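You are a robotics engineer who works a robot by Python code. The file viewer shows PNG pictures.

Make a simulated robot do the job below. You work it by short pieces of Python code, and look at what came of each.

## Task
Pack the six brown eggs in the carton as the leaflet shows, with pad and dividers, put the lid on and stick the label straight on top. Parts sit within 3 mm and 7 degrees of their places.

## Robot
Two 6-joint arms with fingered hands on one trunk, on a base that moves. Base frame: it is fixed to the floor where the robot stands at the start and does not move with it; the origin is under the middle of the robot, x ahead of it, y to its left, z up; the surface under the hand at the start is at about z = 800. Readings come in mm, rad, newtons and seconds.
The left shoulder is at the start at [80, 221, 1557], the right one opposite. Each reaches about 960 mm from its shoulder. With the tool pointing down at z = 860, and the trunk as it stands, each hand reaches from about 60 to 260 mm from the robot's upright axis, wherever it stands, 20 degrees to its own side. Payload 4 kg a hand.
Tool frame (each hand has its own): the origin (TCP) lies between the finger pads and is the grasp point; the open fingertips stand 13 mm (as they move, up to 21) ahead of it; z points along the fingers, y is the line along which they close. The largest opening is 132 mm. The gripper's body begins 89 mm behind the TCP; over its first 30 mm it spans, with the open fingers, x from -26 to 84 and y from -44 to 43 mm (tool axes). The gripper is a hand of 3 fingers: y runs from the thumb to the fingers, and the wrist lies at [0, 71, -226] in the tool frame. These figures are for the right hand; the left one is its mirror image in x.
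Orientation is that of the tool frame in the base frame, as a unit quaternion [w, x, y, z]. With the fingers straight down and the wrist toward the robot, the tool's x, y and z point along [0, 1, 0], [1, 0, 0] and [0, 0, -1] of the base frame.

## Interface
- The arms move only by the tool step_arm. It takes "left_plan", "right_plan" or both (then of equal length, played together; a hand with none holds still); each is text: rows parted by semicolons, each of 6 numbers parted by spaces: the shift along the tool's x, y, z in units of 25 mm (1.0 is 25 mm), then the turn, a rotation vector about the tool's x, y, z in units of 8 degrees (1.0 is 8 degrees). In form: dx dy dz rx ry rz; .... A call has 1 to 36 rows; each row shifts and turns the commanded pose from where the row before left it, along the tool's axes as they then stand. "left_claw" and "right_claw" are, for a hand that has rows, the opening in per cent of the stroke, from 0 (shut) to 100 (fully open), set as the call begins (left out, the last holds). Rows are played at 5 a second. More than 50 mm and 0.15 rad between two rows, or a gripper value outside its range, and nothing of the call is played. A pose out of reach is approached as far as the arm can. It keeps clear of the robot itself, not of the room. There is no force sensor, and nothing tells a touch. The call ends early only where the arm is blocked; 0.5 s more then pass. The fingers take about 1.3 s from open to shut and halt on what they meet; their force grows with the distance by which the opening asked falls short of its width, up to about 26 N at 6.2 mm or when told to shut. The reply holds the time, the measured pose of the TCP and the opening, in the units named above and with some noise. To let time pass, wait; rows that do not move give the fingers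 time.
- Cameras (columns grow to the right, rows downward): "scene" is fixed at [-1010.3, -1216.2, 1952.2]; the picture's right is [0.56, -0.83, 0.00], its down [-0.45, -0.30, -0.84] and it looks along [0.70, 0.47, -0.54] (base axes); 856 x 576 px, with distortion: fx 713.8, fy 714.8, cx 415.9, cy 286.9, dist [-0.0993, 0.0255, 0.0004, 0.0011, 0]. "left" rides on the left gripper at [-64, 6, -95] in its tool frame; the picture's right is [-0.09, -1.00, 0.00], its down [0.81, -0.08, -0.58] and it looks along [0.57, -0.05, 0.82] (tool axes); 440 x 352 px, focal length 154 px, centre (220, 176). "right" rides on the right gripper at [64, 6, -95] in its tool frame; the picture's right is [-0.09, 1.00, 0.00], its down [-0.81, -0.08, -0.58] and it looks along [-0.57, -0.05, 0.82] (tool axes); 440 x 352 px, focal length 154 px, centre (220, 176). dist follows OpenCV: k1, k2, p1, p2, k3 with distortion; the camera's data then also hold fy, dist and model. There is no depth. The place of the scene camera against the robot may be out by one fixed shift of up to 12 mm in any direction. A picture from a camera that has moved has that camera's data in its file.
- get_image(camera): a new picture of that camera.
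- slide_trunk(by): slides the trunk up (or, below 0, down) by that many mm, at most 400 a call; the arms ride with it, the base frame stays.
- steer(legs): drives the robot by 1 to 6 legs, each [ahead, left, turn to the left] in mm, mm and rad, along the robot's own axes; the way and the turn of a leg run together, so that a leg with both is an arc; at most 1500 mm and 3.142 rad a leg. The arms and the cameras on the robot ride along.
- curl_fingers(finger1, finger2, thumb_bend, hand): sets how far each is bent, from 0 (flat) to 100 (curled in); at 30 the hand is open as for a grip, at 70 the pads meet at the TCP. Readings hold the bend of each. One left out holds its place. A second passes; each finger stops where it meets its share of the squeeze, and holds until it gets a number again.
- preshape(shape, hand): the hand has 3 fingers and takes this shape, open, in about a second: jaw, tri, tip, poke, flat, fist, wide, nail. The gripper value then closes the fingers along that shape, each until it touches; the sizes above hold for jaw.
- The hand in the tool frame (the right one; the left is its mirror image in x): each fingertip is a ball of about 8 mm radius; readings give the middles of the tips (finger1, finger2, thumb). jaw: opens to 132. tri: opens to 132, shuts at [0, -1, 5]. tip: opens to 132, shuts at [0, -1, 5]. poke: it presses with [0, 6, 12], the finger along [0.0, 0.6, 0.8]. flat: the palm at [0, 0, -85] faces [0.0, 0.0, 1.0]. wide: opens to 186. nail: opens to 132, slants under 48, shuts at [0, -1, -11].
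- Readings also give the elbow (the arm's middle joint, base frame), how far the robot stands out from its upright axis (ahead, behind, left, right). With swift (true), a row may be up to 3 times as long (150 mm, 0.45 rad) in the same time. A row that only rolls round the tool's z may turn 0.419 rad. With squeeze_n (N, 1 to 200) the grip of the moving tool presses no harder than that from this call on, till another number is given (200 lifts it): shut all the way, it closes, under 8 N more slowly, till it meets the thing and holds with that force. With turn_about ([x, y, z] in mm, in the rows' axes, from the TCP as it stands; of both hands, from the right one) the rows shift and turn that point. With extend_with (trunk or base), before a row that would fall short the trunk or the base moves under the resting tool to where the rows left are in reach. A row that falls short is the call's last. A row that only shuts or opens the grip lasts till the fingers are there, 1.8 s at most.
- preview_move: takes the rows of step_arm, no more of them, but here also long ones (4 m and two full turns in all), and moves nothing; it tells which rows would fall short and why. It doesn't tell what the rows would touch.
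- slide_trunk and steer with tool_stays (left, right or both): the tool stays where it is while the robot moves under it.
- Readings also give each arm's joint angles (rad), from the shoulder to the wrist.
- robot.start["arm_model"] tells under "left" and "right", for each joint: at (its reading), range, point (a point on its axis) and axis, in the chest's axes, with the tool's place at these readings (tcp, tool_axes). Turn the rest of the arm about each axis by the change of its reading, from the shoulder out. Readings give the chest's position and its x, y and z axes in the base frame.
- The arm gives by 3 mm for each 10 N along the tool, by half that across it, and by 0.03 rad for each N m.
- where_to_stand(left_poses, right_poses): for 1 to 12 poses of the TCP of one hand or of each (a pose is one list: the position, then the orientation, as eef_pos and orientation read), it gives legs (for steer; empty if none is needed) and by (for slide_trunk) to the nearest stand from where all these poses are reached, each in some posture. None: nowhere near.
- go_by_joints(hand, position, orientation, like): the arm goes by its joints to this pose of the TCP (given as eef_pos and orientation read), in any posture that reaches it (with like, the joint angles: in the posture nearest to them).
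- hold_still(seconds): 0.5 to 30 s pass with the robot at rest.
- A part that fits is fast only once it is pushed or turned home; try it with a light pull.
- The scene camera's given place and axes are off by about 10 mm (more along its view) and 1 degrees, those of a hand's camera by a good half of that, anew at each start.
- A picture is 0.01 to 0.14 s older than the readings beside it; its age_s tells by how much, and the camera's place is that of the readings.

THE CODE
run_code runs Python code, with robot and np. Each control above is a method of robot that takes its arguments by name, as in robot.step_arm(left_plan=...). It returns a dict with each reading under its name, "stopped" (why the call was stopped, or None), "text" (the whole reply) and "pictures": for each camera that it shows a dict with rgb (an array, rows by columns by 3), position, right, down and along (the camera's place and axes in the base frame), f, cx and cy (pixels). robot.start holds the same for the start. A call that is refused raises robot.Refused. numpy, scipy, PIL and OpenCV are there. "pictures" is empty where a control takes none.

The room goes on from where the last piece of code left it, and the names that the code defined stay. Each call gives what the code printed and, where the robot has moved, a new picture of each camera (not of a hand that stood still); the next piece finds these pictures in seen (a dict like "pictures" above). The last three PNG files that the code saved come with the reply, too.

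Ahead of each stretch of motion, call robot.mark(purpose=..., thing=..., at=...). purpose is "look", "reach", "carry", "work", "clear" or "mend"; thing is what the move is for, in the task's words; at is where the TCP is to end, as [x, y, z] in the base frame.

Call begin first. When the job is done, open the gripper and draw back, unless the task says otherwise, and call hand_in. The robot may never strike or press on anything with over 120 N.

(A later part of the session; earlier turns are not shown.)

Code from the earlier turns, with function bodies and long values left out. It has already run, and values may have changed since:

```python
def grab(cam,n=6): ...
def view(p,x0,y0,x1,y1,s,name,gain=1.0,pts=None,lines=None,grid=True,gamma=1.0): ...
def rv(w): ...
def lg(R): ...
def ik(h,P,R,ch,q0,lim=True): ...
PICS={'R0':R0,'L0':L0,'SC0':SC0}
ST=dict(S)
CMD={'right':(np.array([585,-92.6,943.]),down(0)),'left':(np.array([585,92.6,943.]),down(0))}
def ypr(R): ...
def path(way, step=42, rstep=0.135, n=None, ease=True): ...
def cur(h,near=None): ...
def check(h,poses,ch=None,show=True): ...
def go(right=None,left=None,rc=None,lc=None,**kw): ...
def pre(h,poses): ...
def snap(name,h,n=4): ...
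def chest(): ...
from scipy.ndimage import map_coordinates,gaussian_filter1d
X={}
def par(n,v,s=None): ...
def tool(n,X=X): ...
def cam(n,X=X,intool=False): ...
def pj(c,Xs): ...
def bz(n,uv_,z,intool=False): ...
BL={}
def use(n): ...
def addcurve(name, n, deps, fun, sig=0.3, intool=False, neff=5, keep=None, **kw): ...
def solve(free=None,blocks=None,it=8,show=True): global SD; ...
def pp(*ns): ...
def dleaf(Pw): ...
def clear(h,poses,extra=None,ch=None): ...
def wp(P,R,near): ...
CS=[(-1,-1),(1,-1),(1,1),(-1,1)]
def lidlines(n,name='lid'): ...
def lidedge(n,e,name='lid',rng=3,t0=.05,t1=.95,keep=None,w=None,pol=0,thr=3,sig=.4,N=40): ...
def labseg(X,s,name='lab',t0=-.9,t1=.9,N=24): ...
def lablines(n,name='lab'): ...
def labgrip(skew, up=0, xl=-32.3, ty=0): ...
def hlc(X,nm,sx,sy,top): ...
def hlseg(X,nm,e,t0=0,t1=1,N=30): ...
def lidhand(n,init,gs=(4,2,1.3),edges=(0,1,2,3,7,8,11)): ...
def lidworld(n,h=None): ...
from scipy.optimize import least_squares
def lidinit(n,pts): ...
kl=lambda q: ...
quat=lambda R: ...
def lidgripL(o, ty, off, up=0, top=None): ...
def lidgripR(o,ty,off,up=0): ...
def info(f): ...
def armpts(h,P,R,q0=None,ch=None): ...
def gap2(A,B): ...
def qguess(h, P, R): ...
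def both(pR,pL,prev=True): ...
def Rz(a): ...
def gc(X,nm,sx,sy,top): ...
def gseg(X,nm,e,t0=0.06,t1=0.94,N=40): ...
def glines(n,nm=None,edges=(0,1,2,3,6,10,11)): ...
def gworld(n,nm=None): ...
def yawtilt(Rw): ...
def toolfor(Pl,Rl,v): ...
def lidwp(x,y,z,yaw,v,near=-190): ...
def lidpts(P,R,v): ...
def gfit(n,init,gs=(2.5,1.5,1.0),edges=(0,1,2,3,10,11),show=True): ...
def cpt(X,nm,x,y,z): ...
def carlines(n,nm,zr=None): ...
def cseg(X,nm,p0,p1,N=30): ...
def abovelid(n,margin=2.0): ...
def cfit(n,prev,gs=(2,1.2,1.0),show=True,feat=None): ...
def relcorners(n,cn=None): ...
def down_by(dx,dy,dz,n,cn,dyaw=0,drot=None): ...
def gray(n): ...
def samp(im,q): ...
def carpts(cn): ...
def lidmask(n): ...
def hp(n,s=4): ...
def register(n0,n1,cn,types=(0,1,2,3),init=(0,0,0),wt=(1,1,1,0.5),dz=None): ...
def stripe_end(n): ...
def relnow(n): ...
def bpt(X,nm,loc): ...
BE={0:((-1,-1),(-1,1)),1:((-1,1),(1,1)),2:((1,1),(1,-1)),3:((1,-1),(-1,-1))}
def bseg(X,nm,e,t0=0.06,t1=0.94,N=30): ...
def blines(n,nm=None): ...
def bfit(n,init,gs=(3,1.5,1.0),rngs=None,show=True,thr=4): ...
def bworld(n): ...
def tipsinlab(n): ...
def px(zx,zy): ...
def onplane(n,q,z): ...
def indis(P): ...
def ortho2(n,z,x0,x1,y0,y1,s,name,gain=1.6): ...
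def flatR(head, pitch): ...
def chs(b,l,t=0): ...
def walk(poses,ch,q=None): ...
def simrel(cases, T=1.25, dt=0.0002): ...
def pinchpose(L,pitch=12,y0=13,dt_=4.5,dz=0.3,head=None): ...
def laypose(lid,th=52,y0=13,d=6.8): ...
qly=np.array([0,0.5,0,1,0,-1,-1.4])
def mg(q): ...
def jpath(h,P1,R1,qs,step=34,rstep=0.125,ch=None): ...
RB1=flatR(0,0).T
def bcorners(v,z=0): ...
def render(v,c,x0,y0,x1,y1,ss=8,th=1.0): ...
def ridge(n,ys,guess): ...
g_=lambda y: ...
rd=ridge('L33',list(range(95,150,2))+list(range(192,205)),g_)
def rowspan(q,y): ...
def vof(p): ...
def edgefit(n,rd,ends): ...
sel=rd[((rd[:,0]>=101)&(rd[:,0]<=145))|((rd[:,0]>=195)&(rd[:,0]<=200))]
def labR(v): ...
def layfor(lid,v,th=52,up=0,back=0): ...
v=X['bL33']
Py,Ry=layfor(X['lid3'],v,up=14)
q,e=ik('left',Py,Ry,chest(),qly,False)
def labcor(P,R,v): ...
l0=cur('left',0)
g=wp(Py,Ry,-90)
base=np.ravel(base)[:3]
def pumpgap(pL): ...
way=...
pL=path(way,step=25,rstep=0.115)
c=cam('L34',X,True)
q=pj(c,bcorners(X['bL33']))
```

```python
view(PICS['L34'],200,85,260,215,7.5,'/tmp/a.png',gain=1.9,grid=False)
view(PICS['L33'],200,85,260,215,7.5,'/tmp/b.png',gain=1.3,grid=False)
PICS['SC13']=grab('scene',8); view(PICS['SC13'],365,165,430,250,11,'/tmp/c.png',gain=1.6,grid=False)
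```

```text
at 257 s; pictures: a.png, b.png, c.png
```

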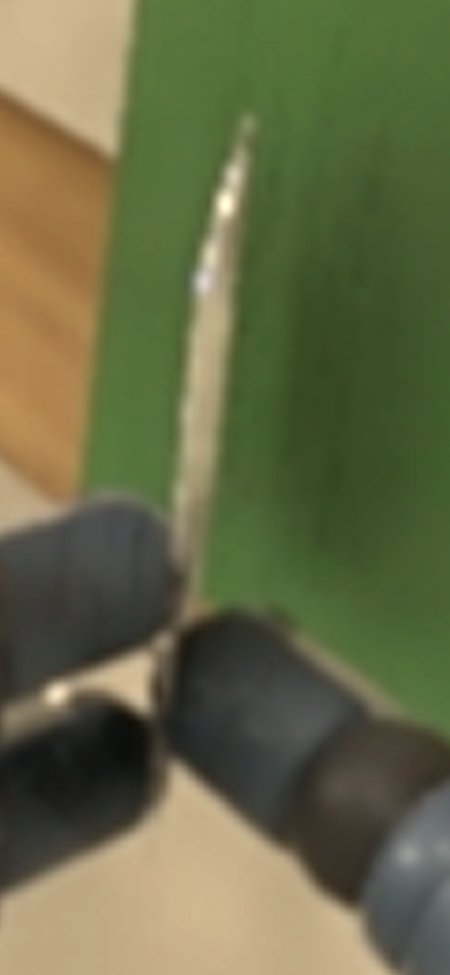

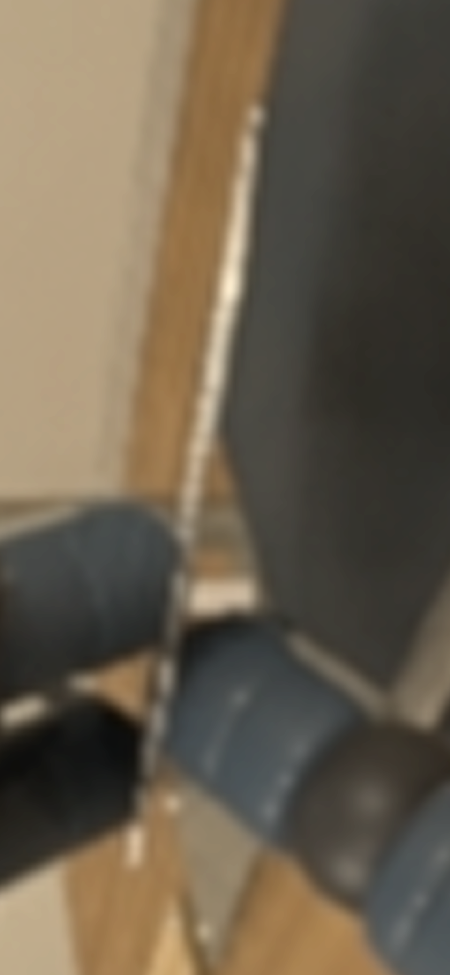

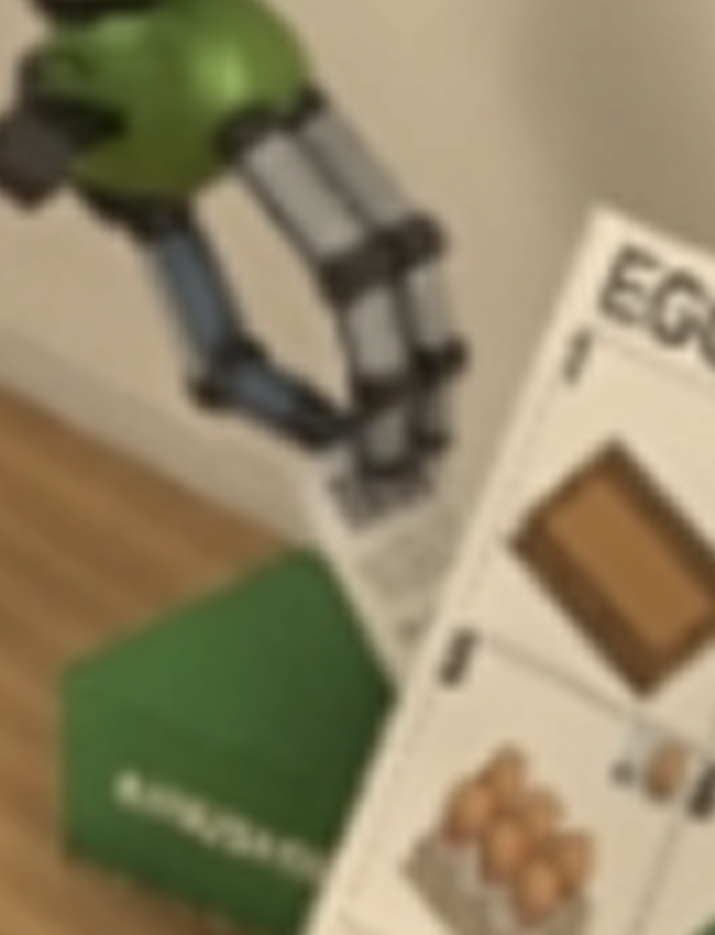

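```python
def rowlr(q,y):
    xs=[]
    for i in range(4):
        a,b=q[i],q[(i+1)%4]
        if (a[1]-y)*(b[1]-y)<=0 and a[1]!=b[1]: xs.append(a[0]+(y-a[1])*(b[0]-a[0])/(b[1]-a[1]))
    if not xs: x=q[np.abs(q[:,1]-y).argmin(),0]; return x,x
    return min(xs),max(xs)
def sliver(n,ys,guess,full=None):
    im=PICS[n]['rgb'].astype(float)[:,:,0]; out=[]
    for y in ys:
        x=int(round(guess(y))); s=im[y,x-6:x+7]; bg=np.linspace(s[:2].mean(),s[-2:].mean(),13); e=(s-bg)[2:11]
        out.append((y,x-4+(e*np.arange(9)).sum()/e.sum(),e.sum(),e.max()))
    return np.array(out)
def slivfit(n,sl,tip,full,prior=(-12.2,32.7,-0.3),sd=(0.7,0.8,0.6)):
    c=cam(n,X,True)
    def f_(p):
        q=pj(c,bcorners(vof(p),-0.25)); LR=np.array([rowlr(q,y) for y in sl[:,0]])
        return np.r_[(LR.mean(1)-sl[:,1])/0.5,((LR[:,1]-LR[:,0]+0.7)-sl[:,2]/full)/1.2,(q[1,1]-tip[0])/0.6,(q[0,1]-tip[1])/0.8,(p[0]-prior[0])/sd[0],(p[1]-prior[1])/sd[1],(p[5]-prior[2])/sd[2],(p[2]+0.7)/1.0]
    r_=least_squares(f_,[-12,32.7,-0.5,-2,7,-0.3]); print(r_.x.round(2),'rms',np.sqrt(np.mean(r_.fun**2)).round(2),r_.fun[-6:].round(1)); return vof(r_.x)
sl=sliver('L34',range(104,149,2),lambda y:np.interp(y,[100,123,150],[233,228.8,226.2])); print(sl.round(1).tolist())
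X['bL34']=slivfit('L34',sl,(99.8,123.6),full=np.median(sl[-8:,3])*1.03); print(X['bL34'].round(2),tipsinlab('L34'))
par('lid4',X['lid3'],(4,4,1.0,2))
def kthumb(q): return not (q[1]>148+max(0,(q[0]-240))*0.62 )
for rng in (2.5,1.5,1.0):
    for e in (0,1,2,3): lidedge('L34',e,'lid4',rng=rng,keep=kthumb)
    solve(free=['lid4'],blocks=lambda k:k.startswith('lid4'),show=(rng<1.2))
pp('lid4')
def farrel(n,ln):
    P,R=tool(n,X); C=labcor(P,R,X['b'+n]); o=X[ln]; L=(C-o[:3])@Rz(o[3]); print('label corners in lid frame (nearR, farR, farL, nearL)\n',L.round(1)); return L
L=farrel('L34','lid4')
c=cam('L34',X,True); q=pj(c,bcorners(X['bL34']))
view(PICS['L34'],190,50,430,230,4,'/tmp/a.png',gain=1.5,lines=lidlines('L34','lid4')+[np.vstack([q,q[:1]])],grid=False)
```

```text
[[104.0, 232.5, 46.2, 21.2], [106.0, 232.0, 101.2, 40.2], [108.0, 231.3, 183.0, 66.5], [110.0, 230.9, 197.0, 61.0], [112.0, 230.3, 282.2, 100.6], [114.0, 230.1, 206.0, 62.0], [116.0, 229.7, 172.5, 48.8], [118.0, 228.9, 237.8, 64.7], [120.0, 228.7, 264.0, 71.4], [122.0, 228.3, 299.8, 67.7], [124.0, 228.3, 281.8, 60.5], [126.0, 228.3, 281.0, 59.4], [128.0, 228.2, 305.8, 60.8], [130.0, 227.8, 307.5, 60.1], [132.0, 227.6, 283.0, 58.5], [134.0, 227.4, 287.5, 59.9], [136.0, 227.2, 277.0, 56.8], [138.0, 227.0, 276.2, 53.5], [140.0, 226.7, 285.8, 55.1], [142.0, 226.6, 259.0, 52.3], [144.0, 226.5, 262.0, 54.3], [146.0, 226.2, 240.8, 50.1], [148.0, 226.1, 217.8, 44.8]]
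[-11.96  32.66  -0.41  -1.48   6.83  -0.13] rms 0.43 [-0.4 -0.4  0.3 -0.1  0.3  0.3]
[-11.96  -4.29  36.72  -1.48   6.83  -0.13] [[-31.8  -0.7   6.2]
 [-32.3  24.1   6.5]
 [-32.7  10.8  -6.9]]
rms 0.23 {}
lid4 [664.73 -43.85 864.43  -6.49] +- [0.12 0.11 0.3  0.14]
label corners in lid frame (nearR, farR, farL, nearL)
 [[-29.2   6.4  80.6]
 [-29.4 -41.4  15.7]
 [ 30.8 -37.8  12.8]
 [ 31.1  10.   77.7]]
at 257 s; pictures: a.png
```

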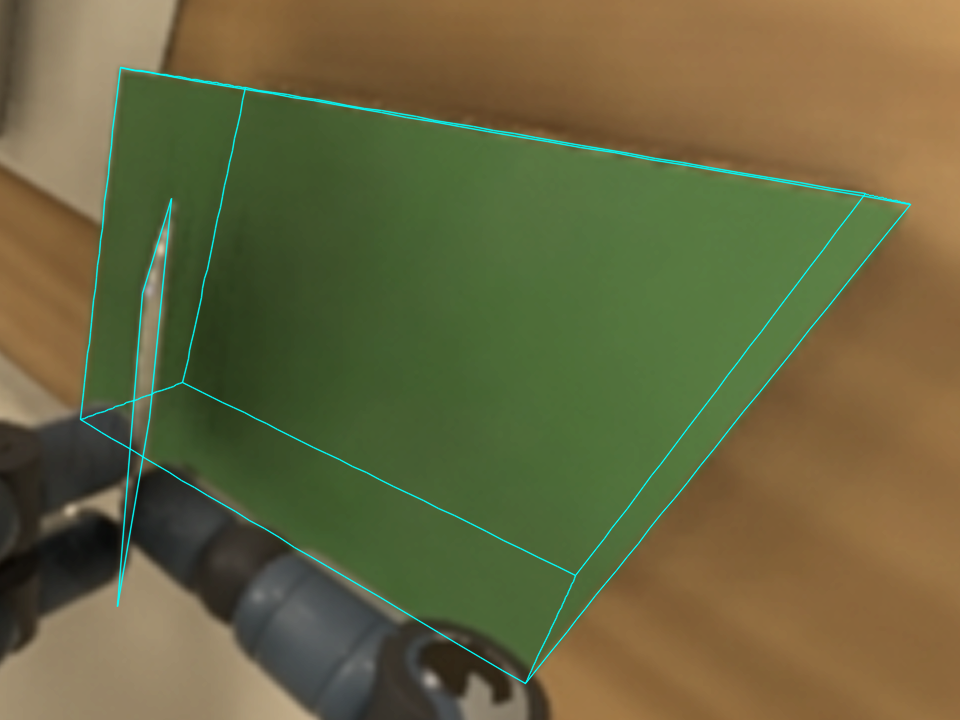

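```python
def movelab(n,ln,v,th,up,back=0,k=4):
    P,R=tool(n,X); Pt,Rt=layfor(X[ln],v,th=th,up=up,back=back); P0,R0=CMD['left']
    d=Pt-P; w=lg(Rt@R.T); print('move',d.round(2),np.degrees(w).round(2))
    a=np.array([0.3,0.65,0.9,1.0]) if k==4 else np.linspace(0,1,k+1)[1:]
    return [(P0+d*np.array([min(1,t*1.5),min(1,t*1.5),t]),rv(w*min(1,t*1.5))@R0) for t in a]
v=X['bL34'].copy(); v[3]=-0.8
pL=movelab('L34','lid4',v,52,1.2)
r=go(left=pL)
snap('L35','left',10); use('L35'); print(PICS['L35']['tips'])
sl=sliver('L35',range(104,149,2),lambda y:np.interp(y,[100,123,150],[233,228.8,226.2]))
X['bL35']=slivfit('L35',sl,(99.8,123.6),full=np.median(sl[-8:,3])*1.03)
par('lid5',X['lid4'],(4,4,1.0,2))
for rng in (2.5,1.5,1.0):
    for e in (0,1,2,3): lidedge('L35',e,'lid5',rng=rng,keep=kthumb)
    solve(free=['lid5'],blocks=lambda k:k.startswith('lid5'),show=(rng<1.2))
pp('lid5'); L=farrel('L35','lid5')
c=cam('L35',X,True); q=pj(c,bcorners(X['bL35']))
view(PICS['L35'],180,40,440,240,3.8,'/tmp/a.png',gain=1.5,lines=lidlines('L35','lid5')+[np.vstack([q,q[:1]])],grid=False)
view(PICS['L35'],200,85,260,215,7.5,'/tmp/b.png',gain=1.9,grid=False)
```

```text
move [ -0.88   0.19 -13.6 ] [-1.92 -2.13 -2.83]
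left t 258.6 meas [678.  -39.3 926.2] [-97.41 -44.82   0.82] | meas-cmd [-0.12 -1.56 -0.2 ] [ 0.07  0.15 -0.13] | w 0.0 bend [71.0, 71.0, 71.0] q [0.021, 0.717, 0.0, 0.929, 0.084, -1.621, -1.449] chest [-45.8, 22.3, 1407.5] stopped None
[[-12.4   5.7   5.9]
 [ 12.4   5.4   5.4]
 [ -1.2  -7.5   3.4]]
[-11.88  32.63   0.89   0.21   5.88  -0.01] rms 5.17 [-0.2 -0.6  0.5 -0.1  0.5  1.6]
rms 0.5 {}
lid5 [665.48 -44.96 864.11  -6.38] +- [0.12 0.09 0.27 0.13]
label corners in lid frame (nearR, farR, farL, nearL)
 [[-29.5   9.4  65. ]
 [-29.3 -41.2   2.2]
 [ 31.1 -41.9   3. ]
 [ 30.9   8.7  65.8]]
at 259 s; pictures: scene, left, a.png, b.png
```

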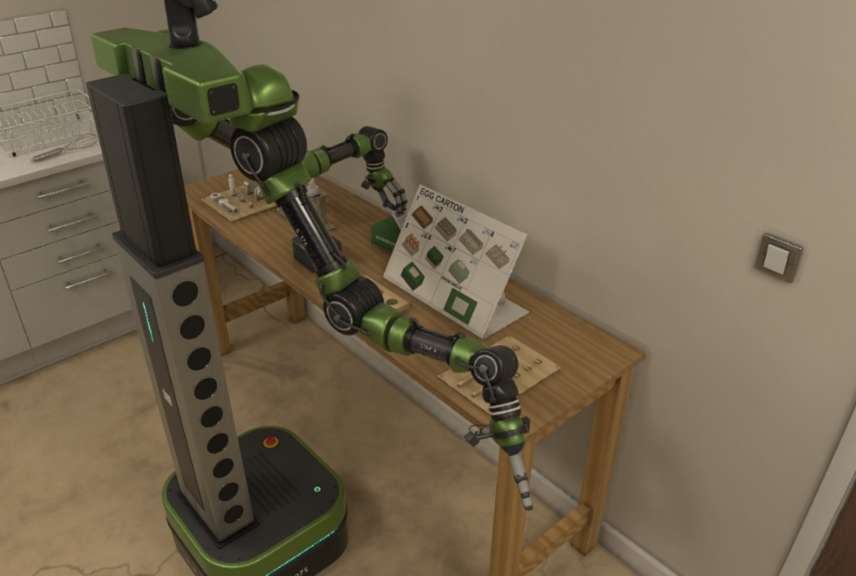

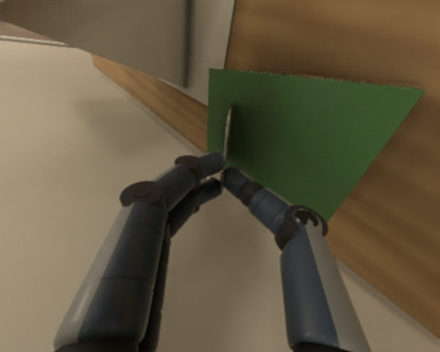

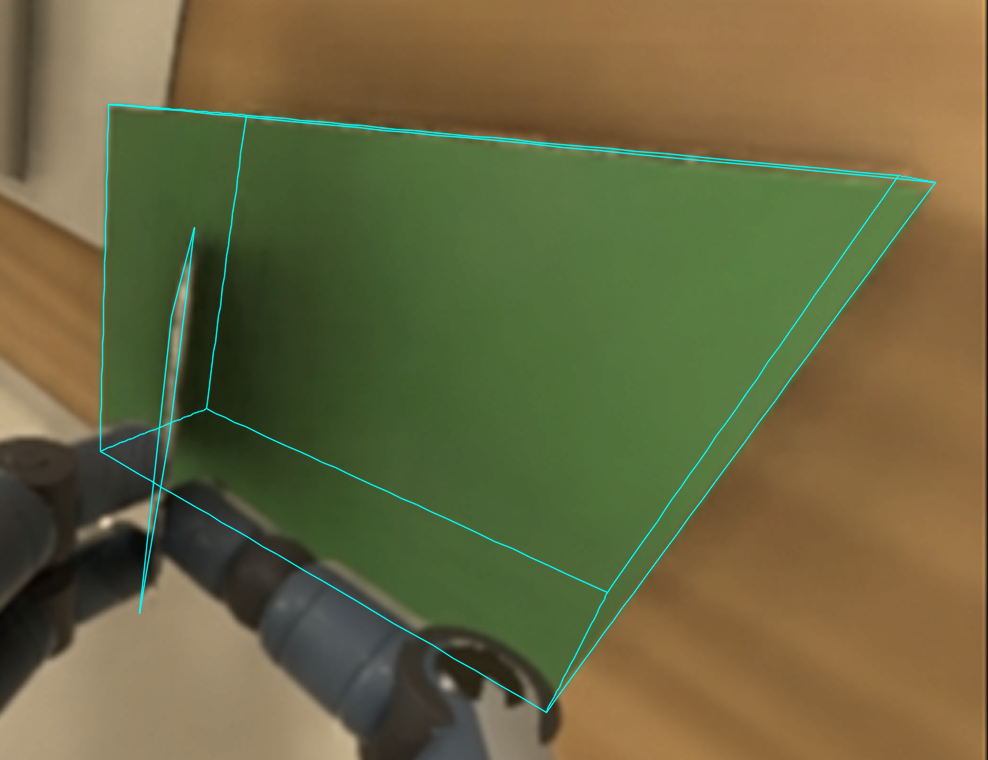

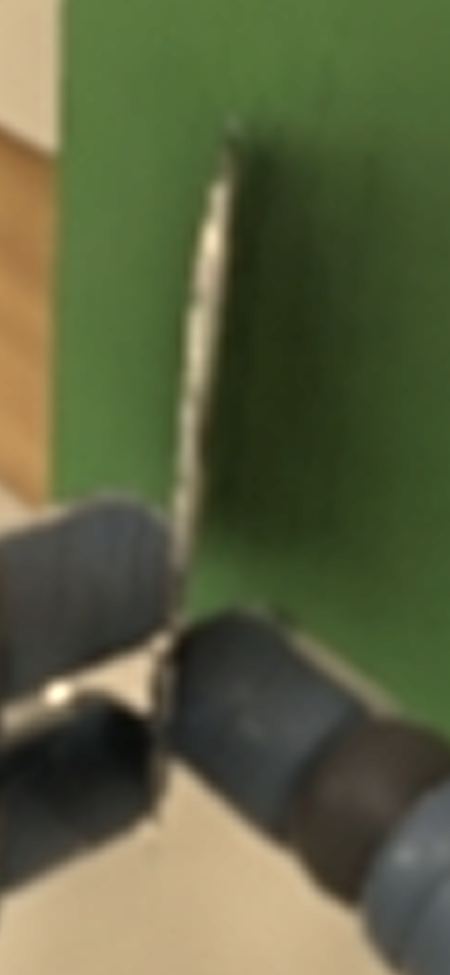

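```python
def onlid(n,q,ln,dz=0.25):
    o=X[ln]; return ((onplane(n,q,o[2]+dz)-o[:3])@Rz(o[3]))[:2].round(2)
def lidfitL(n,ln,prev,keep,zs=1.0):
    use(n); par(ln,prev,(4,4,zs,2))
    for k in [k for k in BL if k.startswith(ln+'E')]: BL.pop(k)
    for rng in (2.5,1.5,1.0):
        for e in (0,1,2): lidedge(n,e,ln,rng=rng,keep=keep)
        lidedge(n,3,ln,rng=rng,keep=keep,sig=0.6)
        solve(free=[ln],blocks=lambda k:k.startswith(ln+'E'),show=(rng<1.2))
    pp(ln)
print(onlid('L35',(231.2,100.5),'lid5'), onlid('L35',(225.5,150),'lid5'))
view(PICS['L35'],195,55,435,105,4,'/tmp/c.png',gain=1.9,grid=False)
Rc=Rz(-6.4); d=Rc@np.array([-1.2,1.5,0.6]); P0,R0=CMD['left']
r=go(left=[(P0+d*0.6,R0),(P0+d,R0)])
snap('L36','left',10); lidfitL('L36','lid6',X['lid5'],kthumb); print(PICS['L36']['tips'])
view(PICS['L36'],200,85,260,215,7.5,'/tmp/b.png',gain=1.9,grid=False)
X['bL36']=X['bL34'].copy(); L=farrel('L36','lid6')
```

```text
[-28.15 -42.61] [ 26.56 -43.42]
left t 260.1 meas [676.5 -36.8 928.1] [-97.49 -44.72   0.73] | meas-cmd [-0.59 -0.68  1.1 ] [ 0.18  0.2  -0.28] | w 0.0 bend [71.0, 71.0, 71.0] q [0.023, 0.71, 0.0, 0.944, 0.082, -1.634, -1.45] chest [-45.7, 22.2, 1407.5] stopped None
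rms 0.2 {}
lid6 [664.06 -44.6  864.69  -6.39] +- [0.17 0.1  0.27 0.16]
[[-12.4   5.7   5.9]
 [ 12.4   5.4   5.4]
 [ -1.2  -7.5   3.4]]
label corners in lid frame (nearR, farR, farL, nearL)
 [[-30.3  11.3  66.3]
 [-30.4 -38.3   2.7]
 [ 29.9 -37.8   2.1]
 [ 30.1  11.7  65.7]]
at 260 s; pictures: scene, c.png, b.png
```

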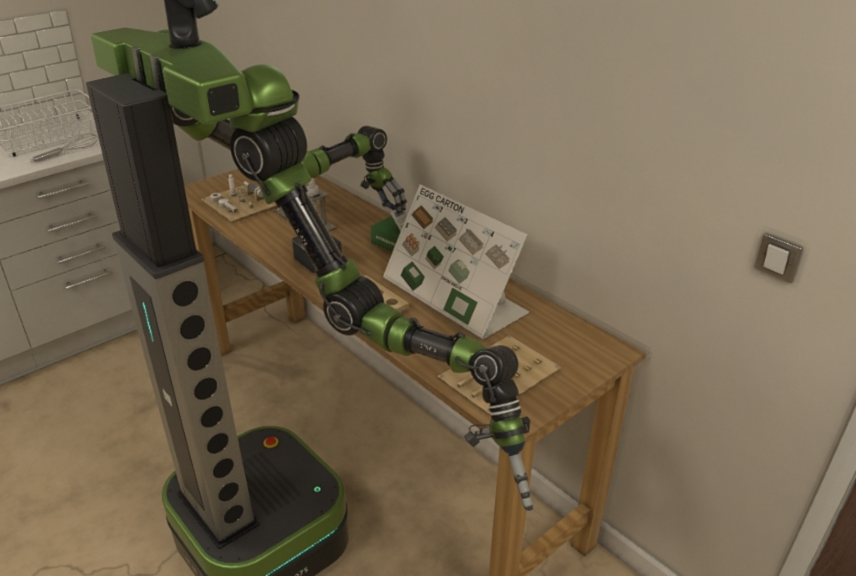

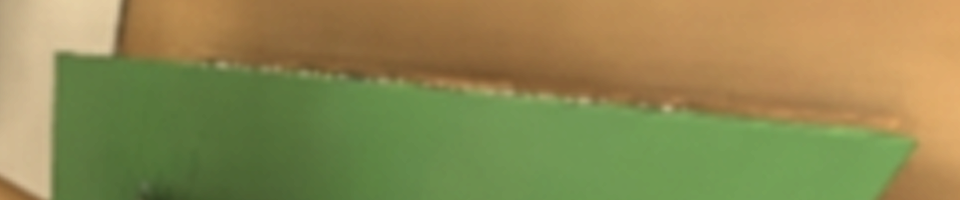

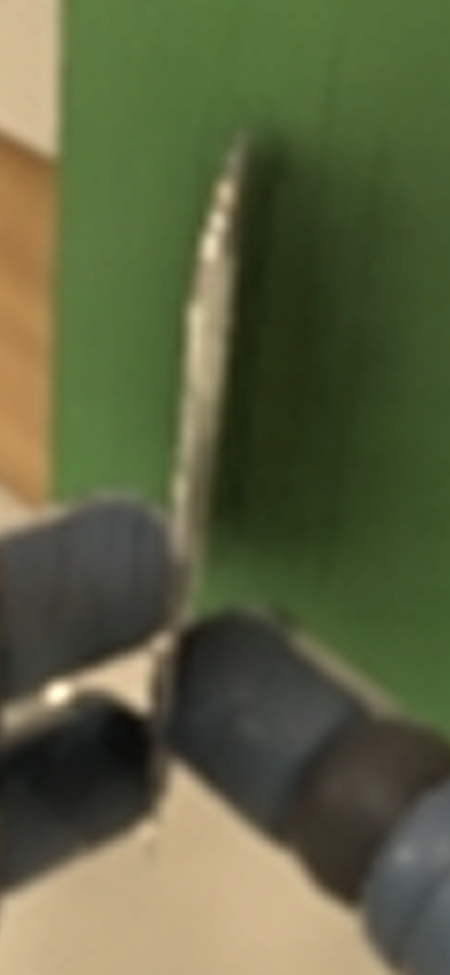

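```python
def bounds(n,ys,guess):
    im=PICS[n]['rgb'].astype(float); g=im[:,:,0]-0.55*im[:,:,1]; out=[]
    for y in ys:
        x=guess(y); xs=np.arange(x-7,x+7.01,0.1); s=map_coordinates(g,[np.full_like(xs,y),xs],order=3)
        bg=np.linspace(s[:15].mean(),s[-15:].mean(),len(s)); e=s-bg; m=e.max(); i=np.where(e>m/2)[0]
        out.append((y,xs[i[0]],xs[i[-1]],m,e.sum()*0.1))
    return np.array(out)
for n in ('L34','L36'):
    B=bounds(n,range(98,151,2),lambda y:np.interp(y,[100,123,150],[233,228.8,226.2])); print(n); print(B.round(1).T)
print('tip',onlid('L36',(232.5,101.3),'lid6'))
print('far edge',[onlid('L36',(b[2],b[0]),'lid6').tolist() for b in B[6::4]])
im=PICS['L36']['rgb'].astype(float).mean(2); print((im[188:206,214:226]-np.median(im[200:206,214:226])).round().astype(int))
im=PICS['L34']['rgb'].astype(float).mean(2); print((im[188:206,214:226]-np.median(im[200:206,214:226])).round().astype(int))
```

```text
L34
[[ 98.  100.  102.  104.  106.  108.  110.  112.  114.  116.  118.  120.  122.  124.  126.  128.  130.  132.  134.  136.  138.  140.  142.  144.  146.  148.  150. ]
 [226.  231.8 231.6 231.  230.7 229.9 229.3 228.8 228.3 227.8 227.  226.6 226.1 225.9 225.9 225.6 225.2 225.1 224.9 224.7 224.5 224.1 224.1 224.1 223.9 223.7 223.2]
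 [228.4 234.5 234.1 233.4 233.2 232.6 232.5 231.6 231.7 231.6 231.1 230.8 230.9 230.8 230.8 230.7 230.5 230.1 229.8 229.7 229.7 229.5 229.1 229.  228.8 228.6 228.2]
 [  0.8   5.6  14.8  15.4  25.9  39.4  37.8  56.3  38.7  31.6  39.5  42.7  41.3  39.   38.4  38.9  39.4  38.9  40.   38.   35.9  37.   35.3  36.5  34.4  31.5  30.7]
 [ -6.8  14.2  36.6  41.3  73.  115.7 129.1 176.6 142.4 122.3 160.4 178.6 195.2 192.1 191.9 201.8 214.  198.6 198.5 192.9 189.4 204.3 183.2 185.5 173.8 161.8 161.5]]
L36
[[ 98.  100.  102.  104.  106.  108.  110.  112.  114.  116.  118.  120.  122.  124.  126.  128.  130.  132.  134.  136.  138.  140.  142.  144.  146.  148.  150. ]
 [233.  226.  230.9 230.7 230.  229.2 228.9 228.5 227.8 227.2 226.8 226.4 226.  225.7 225.1 224.9 224.9 224.8 224.6 224.6 224.3 224.1 224.  223.9 223.6 223.1 222.9]
 [238.5 240.  233.3 233.2 232.6 232.3 231.6 231.4 230.6 230.4 229.8 230.7 230.7 230.6 230.2 230.1 229.7 229.7 229.6 229.4 229.3 228.9 228.7 228.1 227.8 227.5 226.6]
 [  0.1   0.4   3.3  10.3  18.   19.   38.9  36.1  42.8  40.4  50.1  39.9  38.4  37.1  41.5  44.2  43.7  43.5  41.4  38.6  33.4  32.2  34.   31.7  28.2  25.6  31. ]
 [ -7.7  -6.4   4.3  23.5  48.8  57.9 108.  108.9 126.4 138.8 168.4 170.1 181.  182.5 209.4 218.5 203.7 208.4 204.5 185.2 164.5 156.5 154.4 125.6 119.9 112.  111.8]]
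tip [-28.36 -40.39]
far edge [[-20.09, -40.35], [-11.74, -41.57], [-3.64, -39.79], [5.26, -39.32], [14.89, -39.42], [25.83, -41.25]]
[[-75 -75 -75 -76 -76 -75 -64 -54 -41 -13  -5 -20]
 [-73 -73 -72 -72 -74 -73 -65 -55 -36  -7   4  -1]
 [-71 -70 -69 -69 -71 -71 -64 -54 -32  -4   5   4]
 [-68 -67 -67 -67 -67 -67 -60 -45 -21   0   4   4]
 [-66 -66 -65 -64 -65 -64 -56 -32  -8   3   3   2]
 [-64 -63 -62 -62 -62 -60 -47 -24  -2   4   2   1]
 [-62 -61 -61 -60 -55 -41 -27 -16  -1   3   2   1]
 [-60 -59 -58 -52 -34 -11  -2  -4   0   2   1   1]
 [-57 -52 -42 -30 -12   5   6   2   1   1   1   0]
 [-43 -31 -18  -9  -1   2  -2  -2   1   1   0   1]
 [-18  -9  -3   0   1  -2  -7  -3   0   1   1   1]
 [ -3   0   0   0   0  -2  -6  -2   1   1   1   1]
 [  0   0  -1  -1  -1  -2  -3  -1   1   1   1   2]
 [  0  -1  -1  -1  -1  -1  -1   0   2   2   2   2]
 [ -1  -1  -1  -1  -1   0   0   1   2   2   2   2]
 [ -1   0   0  -1   0   0   0   0   1   2   2   2]
 [ -1   0  -1   0   0   0   0   0   1   1   2   2]
 [  0   0   0  -1  -1   0   0   0   0   1   1   2]]
[[-78 -78 -78 -78 -78 -76 -67 -57 -42 -15  -9 -25]
 [-76 -76 -75 -75 -75 -74 -65 -55 -39 -10   0  -6]
 [-74 -74 -73 -72 -73 -70 -60 -50 -32  -7   2   2]
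 [-72 -71 -70 -70 -70 -68 -57 -43 -23  -4   1   1]
 [-70 -69 -68 -68 -68 -64 -50 -32 -11  -1   0   0]
 [-68 -66 -66 -66 -65 -52 -34 -19  -3   1   0   0]
 [-65 -64 -64 -63 -58 -38 -18 -10  -2   1   0  -1]
 [-63 -62 -61 -54 -38 -18  -6  -3  -1   0   0   0]
 [-60 -54 -43 -29 -15  -4  -1   0   0   1   0   0]
 [-44 -31 -17  -6   0   1  -1   0   1   1   0   0]
 [-19  -9  -2   2   2   0  -2   0   1   1   1   1]
 [ -5  -1   0   0   0  -1  -2   0   1   1   1   1]
 [ -2  -1  -1  -1   0   0  -1   1   1   1   2   2]
 [ -3  -2  -1  -1   0   0   0   0   1   2   2   2]
 [ -3  -2  -1  -1  -1   0   0   1   1   2   3   2]
 [ -3  -3  -2  -1  -1   0   0   1   1   2   3   2]
 [ -3  -3  -2  -1  -1   0   0   1   2   2   3   3]
 [ -4  -3  -2  -2  -2   0   0   0   1   2   3   3]]
at 260 s; pictures: none, as the robot has not moved
```

```python
P0,R0=CMD['left']; d=Rz(-6.4)@np.array([-0.5,0,-0.2])
r=go(left=[(P0+d,R0)],lc=19)
snap('L37','left',10); lidfitL('L37','lid7',X['lid6'],kthumb); print(PICS['L37']['tips'])
view(PICS['L37'],195,80,295,215,7,'/tmp/b.png',gain=1.6,grid=False)
```

```text
left t 261.3 meas [676.6 -36.8 928.3] [-97.5  -44.83   0.74] | meas-cmd [ 0.   -0.74  1.5 ] [ 0.08  0.21 -0.28] | w 25.9 bend [63.0, 63.0, 62.0] q [0.024, 0.71, 0.0, 0.944, 0.084, -1.632, -1.45] chest [-45.7, 22.2, 1407.5] stopped None
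rms 0.23 {}
lid7 [664.06 -44.92 864.69  -6.45] +- [0.17 0.1  0.28 0.16]
[[-11.3  19.9   4.8]
 [ 12.4  20.5   5.5]
 [  0.5 -21.    3.5]]
at 261 s; pictures: scene, left, b.png
```

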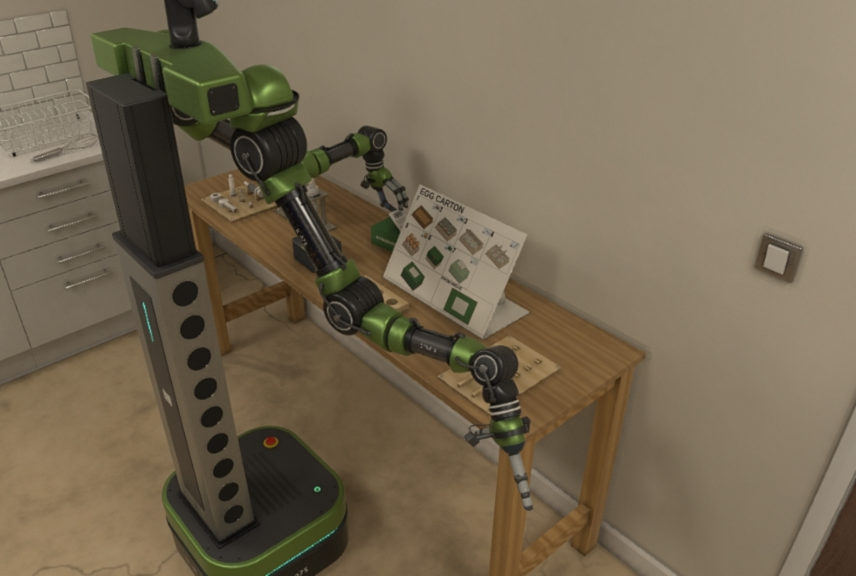

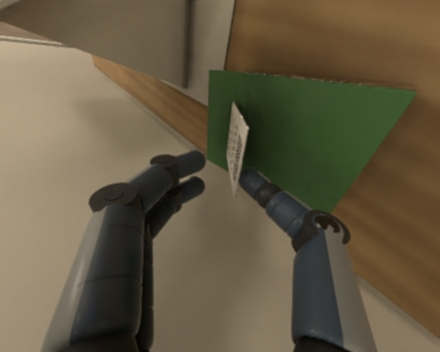

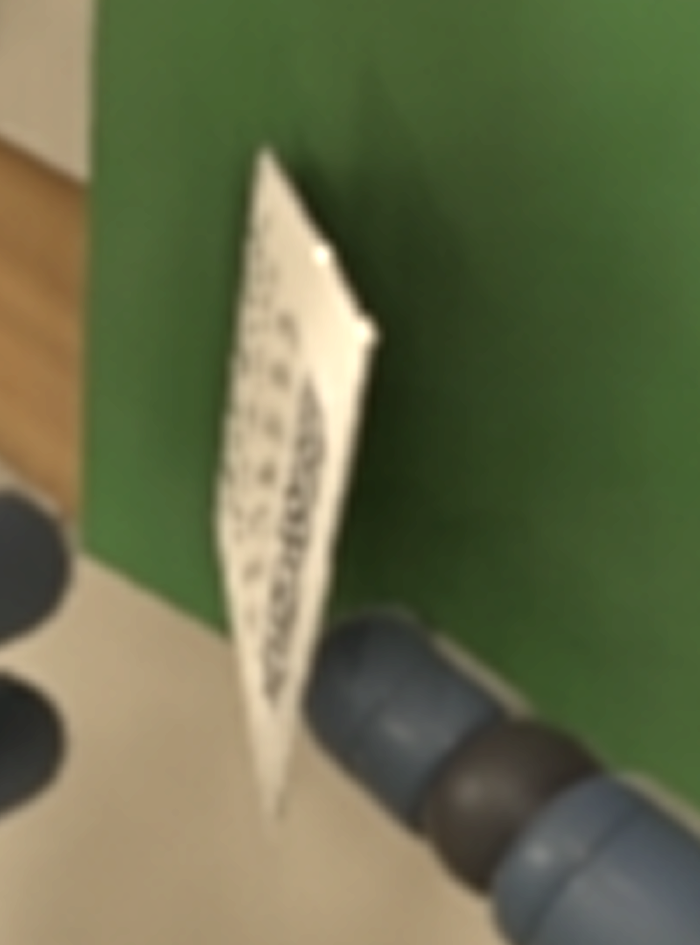

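```python
def lean(X,nm,ln,loc):
    x,y,yaw,th=X[nm]; o=X[ln]; Rb=Rz(o[3]-90+yaw); Rw=Rb@rv(np.array([0,np.radians(th),0]))
    far=o[:3]+Rz(o[3])@np.array([x,y,0]); return far+(np.atleast_2d(loc)-[X['labd'][0],0,-0.5])@Rw.T
def leanseg(X,nm,ln,e,t0,t1,N=30):
    d=X['labd']; a=np.r_[np.array(BE[e][0])*d,0]; b=np.r_[np.array(BE[e][1])*d,0]; return lean(X,nm,ln,a+(b-a)*np.linspace(t0,t1,N)[:,None])
def leanfit(n,ln,init,corners=None,rngs={},sth=10):
    nm='n'+n; par(nm,init,(5,5,5,sth)); c=cam(n,X); d=X['labd']
    if corners:
        def f_(p):
            X[nm]=p; return (pj(c,lean(X,nm,ln,[[CS[i][0]*d[0],CS[i][1]*d[1],0] for i in corners]))-np.array(list(corners.values()))).ravel()
        r_=least_squares(f_,init); X[nm]=r_.x; print('corners',r_.x.round(2),r_.fun.round(1))
    for rng in (1.8,1.2,1.0):
        for e in range(4):
            t=rngs.get(e,(0.1,0.9))
            addcurve(nm+'E%d'%e,n,[nm,'labd'],(lambda X,e=e,t=t:leanseg(X,nm,ln,e,*t)),sig=0.3,rng=rng,thr=4)
        solve(free=[nm],blocks=lambda k:k.startswith(nm+'E'),show=rng<1.1)
    pp(nm); return [pj(c,leanseg(X,nm,ln,e,0,1,4)) for e in range(4)]
Ls=leanfit('L37','lid7',[1,-40,0,42],{0:(249,127.9),1:(232.6,100.7),2:(225.7,154.3),3:(233.9,199.3)},rngs={0:(0.08,0.6),1:(0.65,0.95)})
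P,R=tool('L37',X); th=P+R@PICS['L37']['tips'][2]; o0=lean(X,'nL37','lid7',[0,0,0])[0]; Rw=(lean(X,'nL37','lid7',np.eye(3))-o0).T; print('thumb in label frame',((th-o0)@Rw).round(1))
view(PICS['L37'],195,80,295,215,7,'/tmp/b.png',gain=1.6,lines=Ls,grid=False)
```

```text
corners [  1.28 -41.67  -1.3   41.71] [-0.1 -0.4 -0.7 -0.7 -0.5 -0.5  0.1  2. ]
rms 0.2 {}
nL37 [  1.14 -41.02  -1.16  42.25] +- [0.19 0.17 0.28 0.12]
thumb in label frame [-37.5  10.2  -8.8]
at 261 s; pictures: b.png
```

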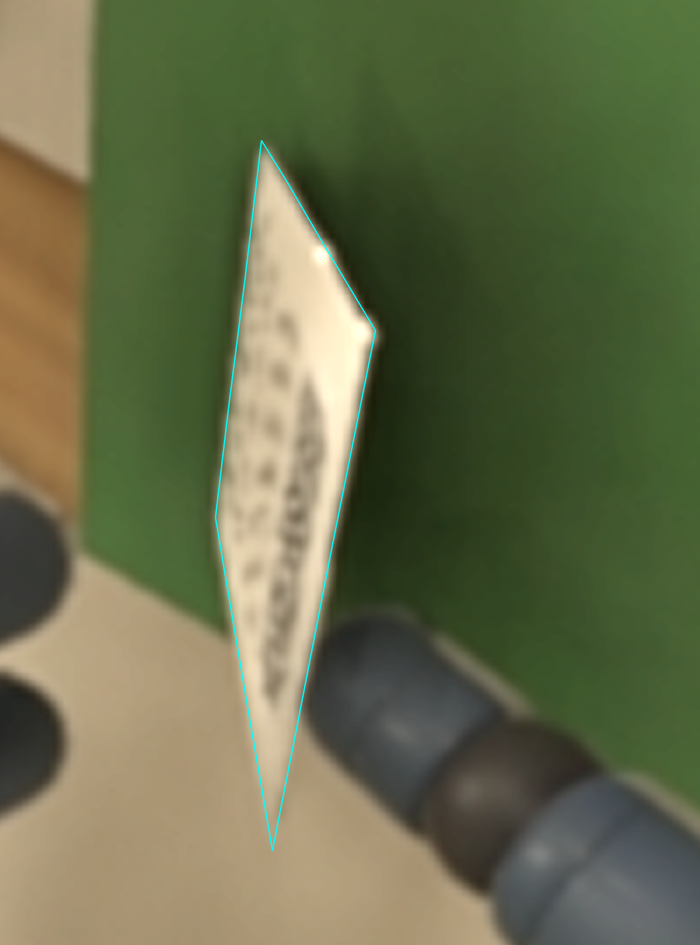

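```python
def simrel2(cases,th0=42.25,tp=45.2,tx=-37.5,ty=10.2,w0=26,T=1.5,dt=2e-4,TA=0.4):
    # cases: lateral move (label left +), forward move, up move, mu_t, mu_l, wmax. world: +x toward the far edge, +y label's left
    C=np.array(cases,float); n=len(C); th=np.full(n,np.radians(th0)); a,b,t=0.0404,0.0303,0.0003; m=0.003; I=m/3*np.array([b*b,a*a,a*a+b*b]); r=0.0086
    ex=np.c_[np.cos(th),0*th,-np.sin(th)]; ez=np.c_[np.sin(th),0*th,np.cos(th)]; ey=np.tile([0,1.0,0],(n,1)); R=np.stack([ex,ey,ez],2)
    tp=np.full(n,np.radians(tp)); tz=np.c_[np.cos(tp),0*tp,-np.sin(tp)]; tyv=np.c_[np.sin(tp),0*tp,np.cos(tp)]
    p=-a*ex+t*ez; v=np.zeros((n,3)); w=np.zeros((n,3)); B0=p+ex*tx/1000+ey*ty/1000-ez*(t+r); MV=np.c_[C[:,1],C[:,0],C[:,2]]/1000
    cor=np.array([[sx*a,sy*b,-t] for sx in(-1,1) for sy in(-1,1)]); S=np.zeros((n,4,3)); St=np.zeros((n,3)); k=400.;c=0.5
    def fr(Sb,nrm,pen,vr,mu):
        vn=(vr*nrm).sum(-1); N=np.maximum(0,k*pen-c*vn)*(pen>0); vt=vr-vn[...,None]*nrm
        Sb=(Sb+vt*dt); Sb=Sb-(Sb*nrm).sum(-1)[...,None]*nrm; F=-k*Sb-0.3*c*vt; f=np.linalg.norm(F,axis=-1)+1e-12; sc=np.minimum(1,mu*N/f); F=F*sc[...,None]
        Sb=np.where((sc<1)[...,None],-F/k,Sb); return F+N[...,None]*nrm,Sb
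    up=np.zeros((n,4,3)); up[...,2]=1; ar=np.arange(n); smax=(C[:,5]-w0)/2000
    for i in range(int(T/dt)):
        ta=np.clip((i*dt-0.05)/(TA-0.1),0,1); va=(0<ta<1)/(TA-0.1)
        tt=max(0,i*dt-TA); s=np.minimum(0.05*tt,smax); sv=np.where(s<smax,0.05*(tt>0),0); sl=np.radians(45-0.43*(w0+s*2000)); om=np.radians(0.43*2000)*sv
        B=B0-tyv*s[:,None]+MV*ta; ax=-(tz*np.cos(sl)[:,None]+tyv*np.sin(sl)[:,None])
        rc=np.einsum('nij,kj->nki',R,cor); pc=p[:,None]+rc; vc=v[:,None]+np.cross(w[:,None],rc)
        F,S=fr(S,up,-pc[...,2],vc,C[:,4:5]); Ft=F.sum(1); Tq=np.cross(rc,F).sum(1)
        Bs=B[:,None]+ax[:,None]*np.linspace(0,0.012,13)[None,:,None]; L=np.einsum('nji,nkj->nki',R,Bs-p[:,None]); Q=np.clip(L,[-a,-b,-t],[a,b,t]); D=np.linalg.norm(L-Q,axis=2); j=D.argmin(1)
        q=np.einsum('nij,nj->ni',R,Q[ar,j]); nr=(p+q-Bs[ar,j]); nr/=np.linalg.norm(nr,axis=1)[:,None]
        vr=v+np.cross(w,q)-(MV*va-tyv*sv[:,None]+np.cross(ey*om[:,None],p+q-B))
        F2_,St=fr(St,nr,r-D[ar,j],vr,C[:,3]); Ft=Ft+F2_; Tq=Tq+np.cross(q,F2_)
        v=v+dt*(Ft/m+[0,0,-9.81]); wb=np.einsum('nji,nj->ni',R,w); tb=np.einsum('nji,nj->ni',R,Tq); wb=wb+dt*(tb-np.cross(wb,I*wb))/I; w=np.einsum('nij,nj->ni',R,wb)
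        p=p+dt*v; R=R+dt*np.cross(w[:,:,None],R,axis=1)
        if i%20==0: Uu,_,Vv=np.linalg.svd(R); R=Uu@Vv
    return np.c_[(p[:,0]+a)*1000,p[:,1]*1000,np.degrees(np.arctan2(R[:,1,0],R[:,0,0])),np.degrees(np.arcsin(-R[:,2,0]))]
mus=((1,0.4),(1,0.7),(1,1),(1.5,0.5),(1.5,0.8),(2,0.7))
mv=[(0,0,0),(-2,0,0),(-3,0,0),(-3,1,0),(-3,1,-1),(-3,0,1.5)]
cases=[m_+mu+(90,) for m_ in mv for mu in mus]; out=simrel2(cases)
for i,m_ in enumerate(mv):
    print(m_,' | '.join('(%.1f,%.1f) %.1f°'%(1.96+o_[1],-0.4-o_[0],-1.16+o_[2]) for o_ in out[i*6:i*6+6]))
```

```text
(0, 0, 0) (2.3,-2.3) -2.0° | (2.1,-0.8) -1.4° | (2.1,-0.7) -1.3° | (2.1,-1.7) -1.0° | (2.0,-1.9) -1.1° | (2.1,-1.2) -0.8°
(-2, 0, 0) (1.0,-2.6) -0.8° | (0.8,-1.1) -0.2° | (1.4,-1.9) -0.3° | (0.7,-1.9) 0.2° | (0.7,-2.1) 0.1° | (0.9,-1.3) 0.3°
(-3, 0, 0) (0.3,-2.7) -0.2° | (0.0,-1.3) 0.4° | (1.0,-1.8) 0.2° | (0.1,-2.0) 0.8° | (-0.0,-2.3) 0.7° | (0.2,-1.4) 0.9°
(-3, 1, 0) (0.3,-3.7) -0.2° | (0.5,-3.0) 0.0° | (1.5,-2.3) -0.5° | (0.0,-3.0) 0.8° | (0.6,-2.1) 0.3° | (0.1,-2.4) 0.8°
(-3, 1, -1) (0.3,-4.4) -0.3° | (1.2,-2.7) -0.6° | (1.9,-2.5) -1.1° | (0.1,-3.3) 0.7° | (1.1,-1.3) 0.0° | (0.1,-2.7) 0.8°
(-3, 0, 1.5) (0.5,-1.6) 0.1° | (0.1,-1.9) 1.1° | (0.4,-1.5) 1.2° | (0.2,-1.5) 1.2° | (0.2,-1.6) 1.2° | (0.4,-0.9) 1.3°
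at 261 s; pictures: none, as the robot has not moved
```

```python
mv=[(-2.8,-1,0),(-2.8,-1.5,0),(-2.8,-1,0.8)]
cases=[m_+mu+(90,) for m_ in mv for mu in mus]; out=simrel2(cases)
for i,m_ in enumerate(mv):
    print(m_,' | '.join('(%.1f,%.1f) %.1f°'%(1.96+o_[1],-0.4-o_[0],-1.16+o_[2]) for o_ in out[i*6:i*6+6]))
P0,R0=CMD['left']; d=Rz(-6.4)@np.array([-2.8,0.9,0.0])
r=go(left=[(P0+d*0.5,R0),(P0+d,R0)])
snap('L38','left',10); lidfitL('L38','lid8',X['lid7'],kthumb); print(PICS['L38']['tips'])
Ls=leanfit('L38','lid8',X['nL37']+[-0.5,0.7,1.5,0],None,rngs={0:(0.08,0.6),1:(0.65,0.95)})
def flatcentre(nm):
    x,y,yaw,th=X[nm]; a=np.radians(yaw); return np.array([x-40.5*np.sin(a),y+40.5*np.cos(a),yaw]).round(2)
print('flat centre',flatcentre('nL38'))
P,R=tool('L38',X); th=P+R@PICS['L38']['tips'][2]; o0=lean(X,'nL38','lid8',[0,0,0])[0]; Rw=(lean(X,'nL38','lid8',np.eye(3))-o0).T; print('thumb in label frame',((th-o0)@Rw).round(1))
view(PICS['L38'],195,80,295,215,7,'/tmp/b.png',gain=1.6,lines=Ls,grid=False)
```

```text
(-2.8, -1, 0) (0.6,-1.7) -0.1° | (0.3,-0.3) 0.6° | (0.6,-1.2) 0.8° | (0.4,-1.0) 1.0° | (0.3,-1.3) 0.9° | (0.5,-0.5) 1.1°
(-2.8, -1.5, 0) (0.7,-1.2) 0.1° | (0.4,0.1) 0.8° | (0.4,-0.9) 1.1° | (0.5,-0.6) 1.2° | (0.4,-0.9) 1.1° | (0.6,0.0) 1.3°
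(-2.8, -1, 0.8) (0.8,-1.2) 0.1° | (0.6,-0.1) 0.6° | (0.3,-1.1) 1.3° | (0.5,-0.8) 1.2° | (0.4,-1.0) 1.2° | (0.6,-0.2) 1.3°
left t 262.3 meas [675.6 -35.7 927.1] [-97.4  -44.72   0.81] | meas-cmd [ 1.68 -0.84  0.3 ] [ 0.18  0.14 -0.13] | w 25.9 bend [63.0, 63.0, 62.0] q [0.024, 0.7, 0.0, 0.963, 0.082, -1.641, -1.45] chest [-45.8, 22.2, 1407.5] stopped None
rms 0.2 {}
lid8 [664.05 -44.25 863.49  -6.36] +- [0.18 0.1  0.28 0.17]
[[-11.3  19.9   4.8]
 [ 12.4  20.5   5.5]
 [  0.5 -21.    3.5]]
rms 0.17 {}
nL38 [  1.95 -41.19  -1.43  41.88] +- [0.2  0.17 0.28 0.13]
flat centre [ 2.97 -0.7  -1.43]
thumb in label frame [-38.1   7.3  -8.6]
at 262 s; pictures: scene, b.png
```

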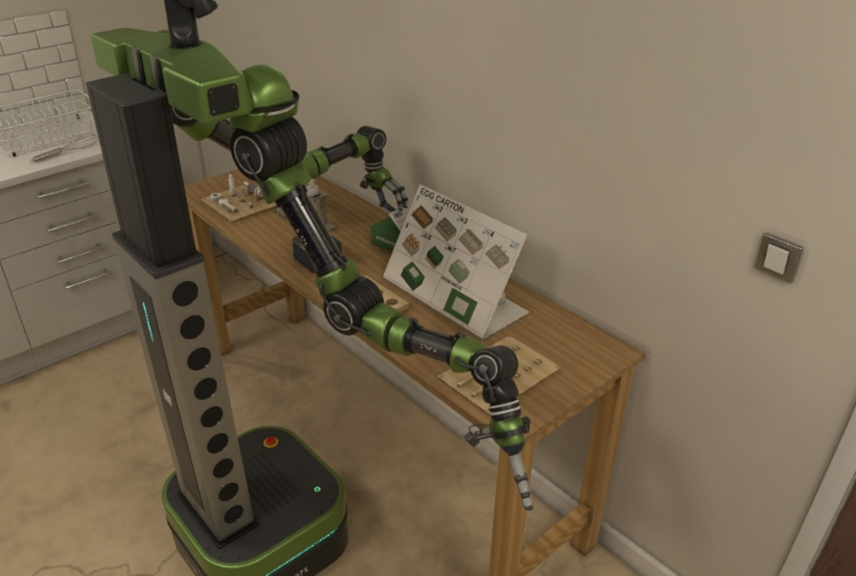

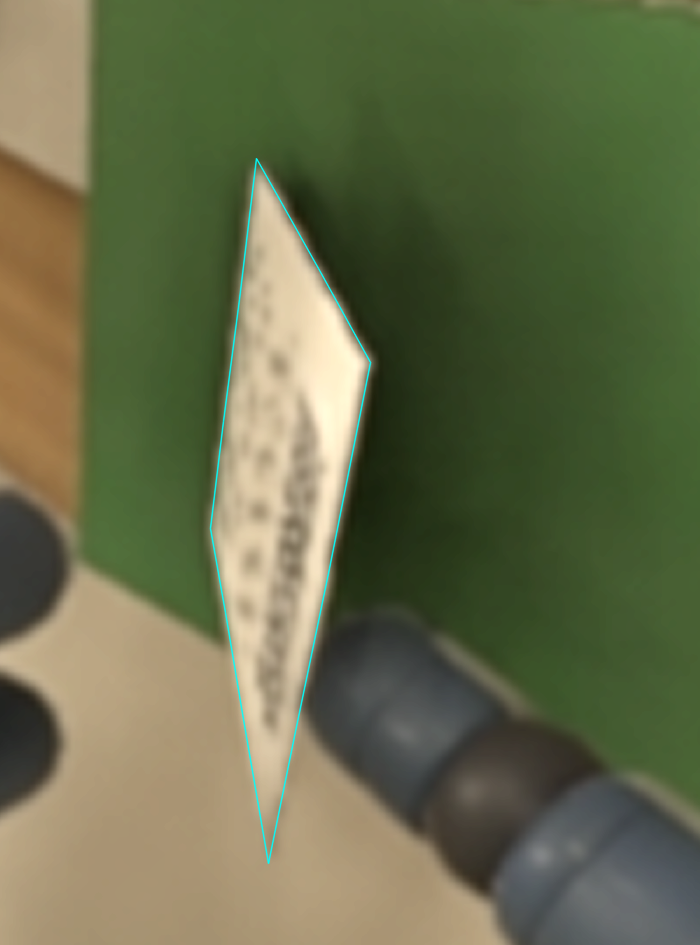

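```python
for n,ln in (('L34','lid4'),('L35','lid5'),('L36','lid6'),('L37','lid7'),('L38','lid8')):
    print(n,'camera in lid frame',((cam(n,X)[0]-X[ln][:3])@Rz(X[ln][3])).round(1),X[ln].round(2))
view(PICS['L38'],195,50,435,230,4,'/tmp/a.png',gain=1.7,lines=lidlines('L38','lid8'),grid=False)
view(PICS['L38'],195,60,315,90,8,'/tmp/b.png',gain=1.9,grid=False)
view(PICS['L38'],315,70,435,110,8,'/tmp/c.png',gain=1.9,grid=False)
```

```text
L34 camera in lid frame [-54.6  60.9 148.7] [664.73 -43.85 864.43  -6.49]
L35 camera in lid frame [-54.8  67.3 130.2] [665.48 -44.96 864.11  -6.38]
L36 camera in lid frame [-55.5  68.9 131.8] [664.06 -44.6  864.69  -6.39]
L37 camera in lid frame [-55.5  69.2 131.9] [664.06 -44.92 864.69  -6.45]
L38 camera in lid frame [-57.3  69.7 132.1] [664.05 -44.25 863.49  -6.36]
at 262 s; pictures: a.png, b.png, c.png
```

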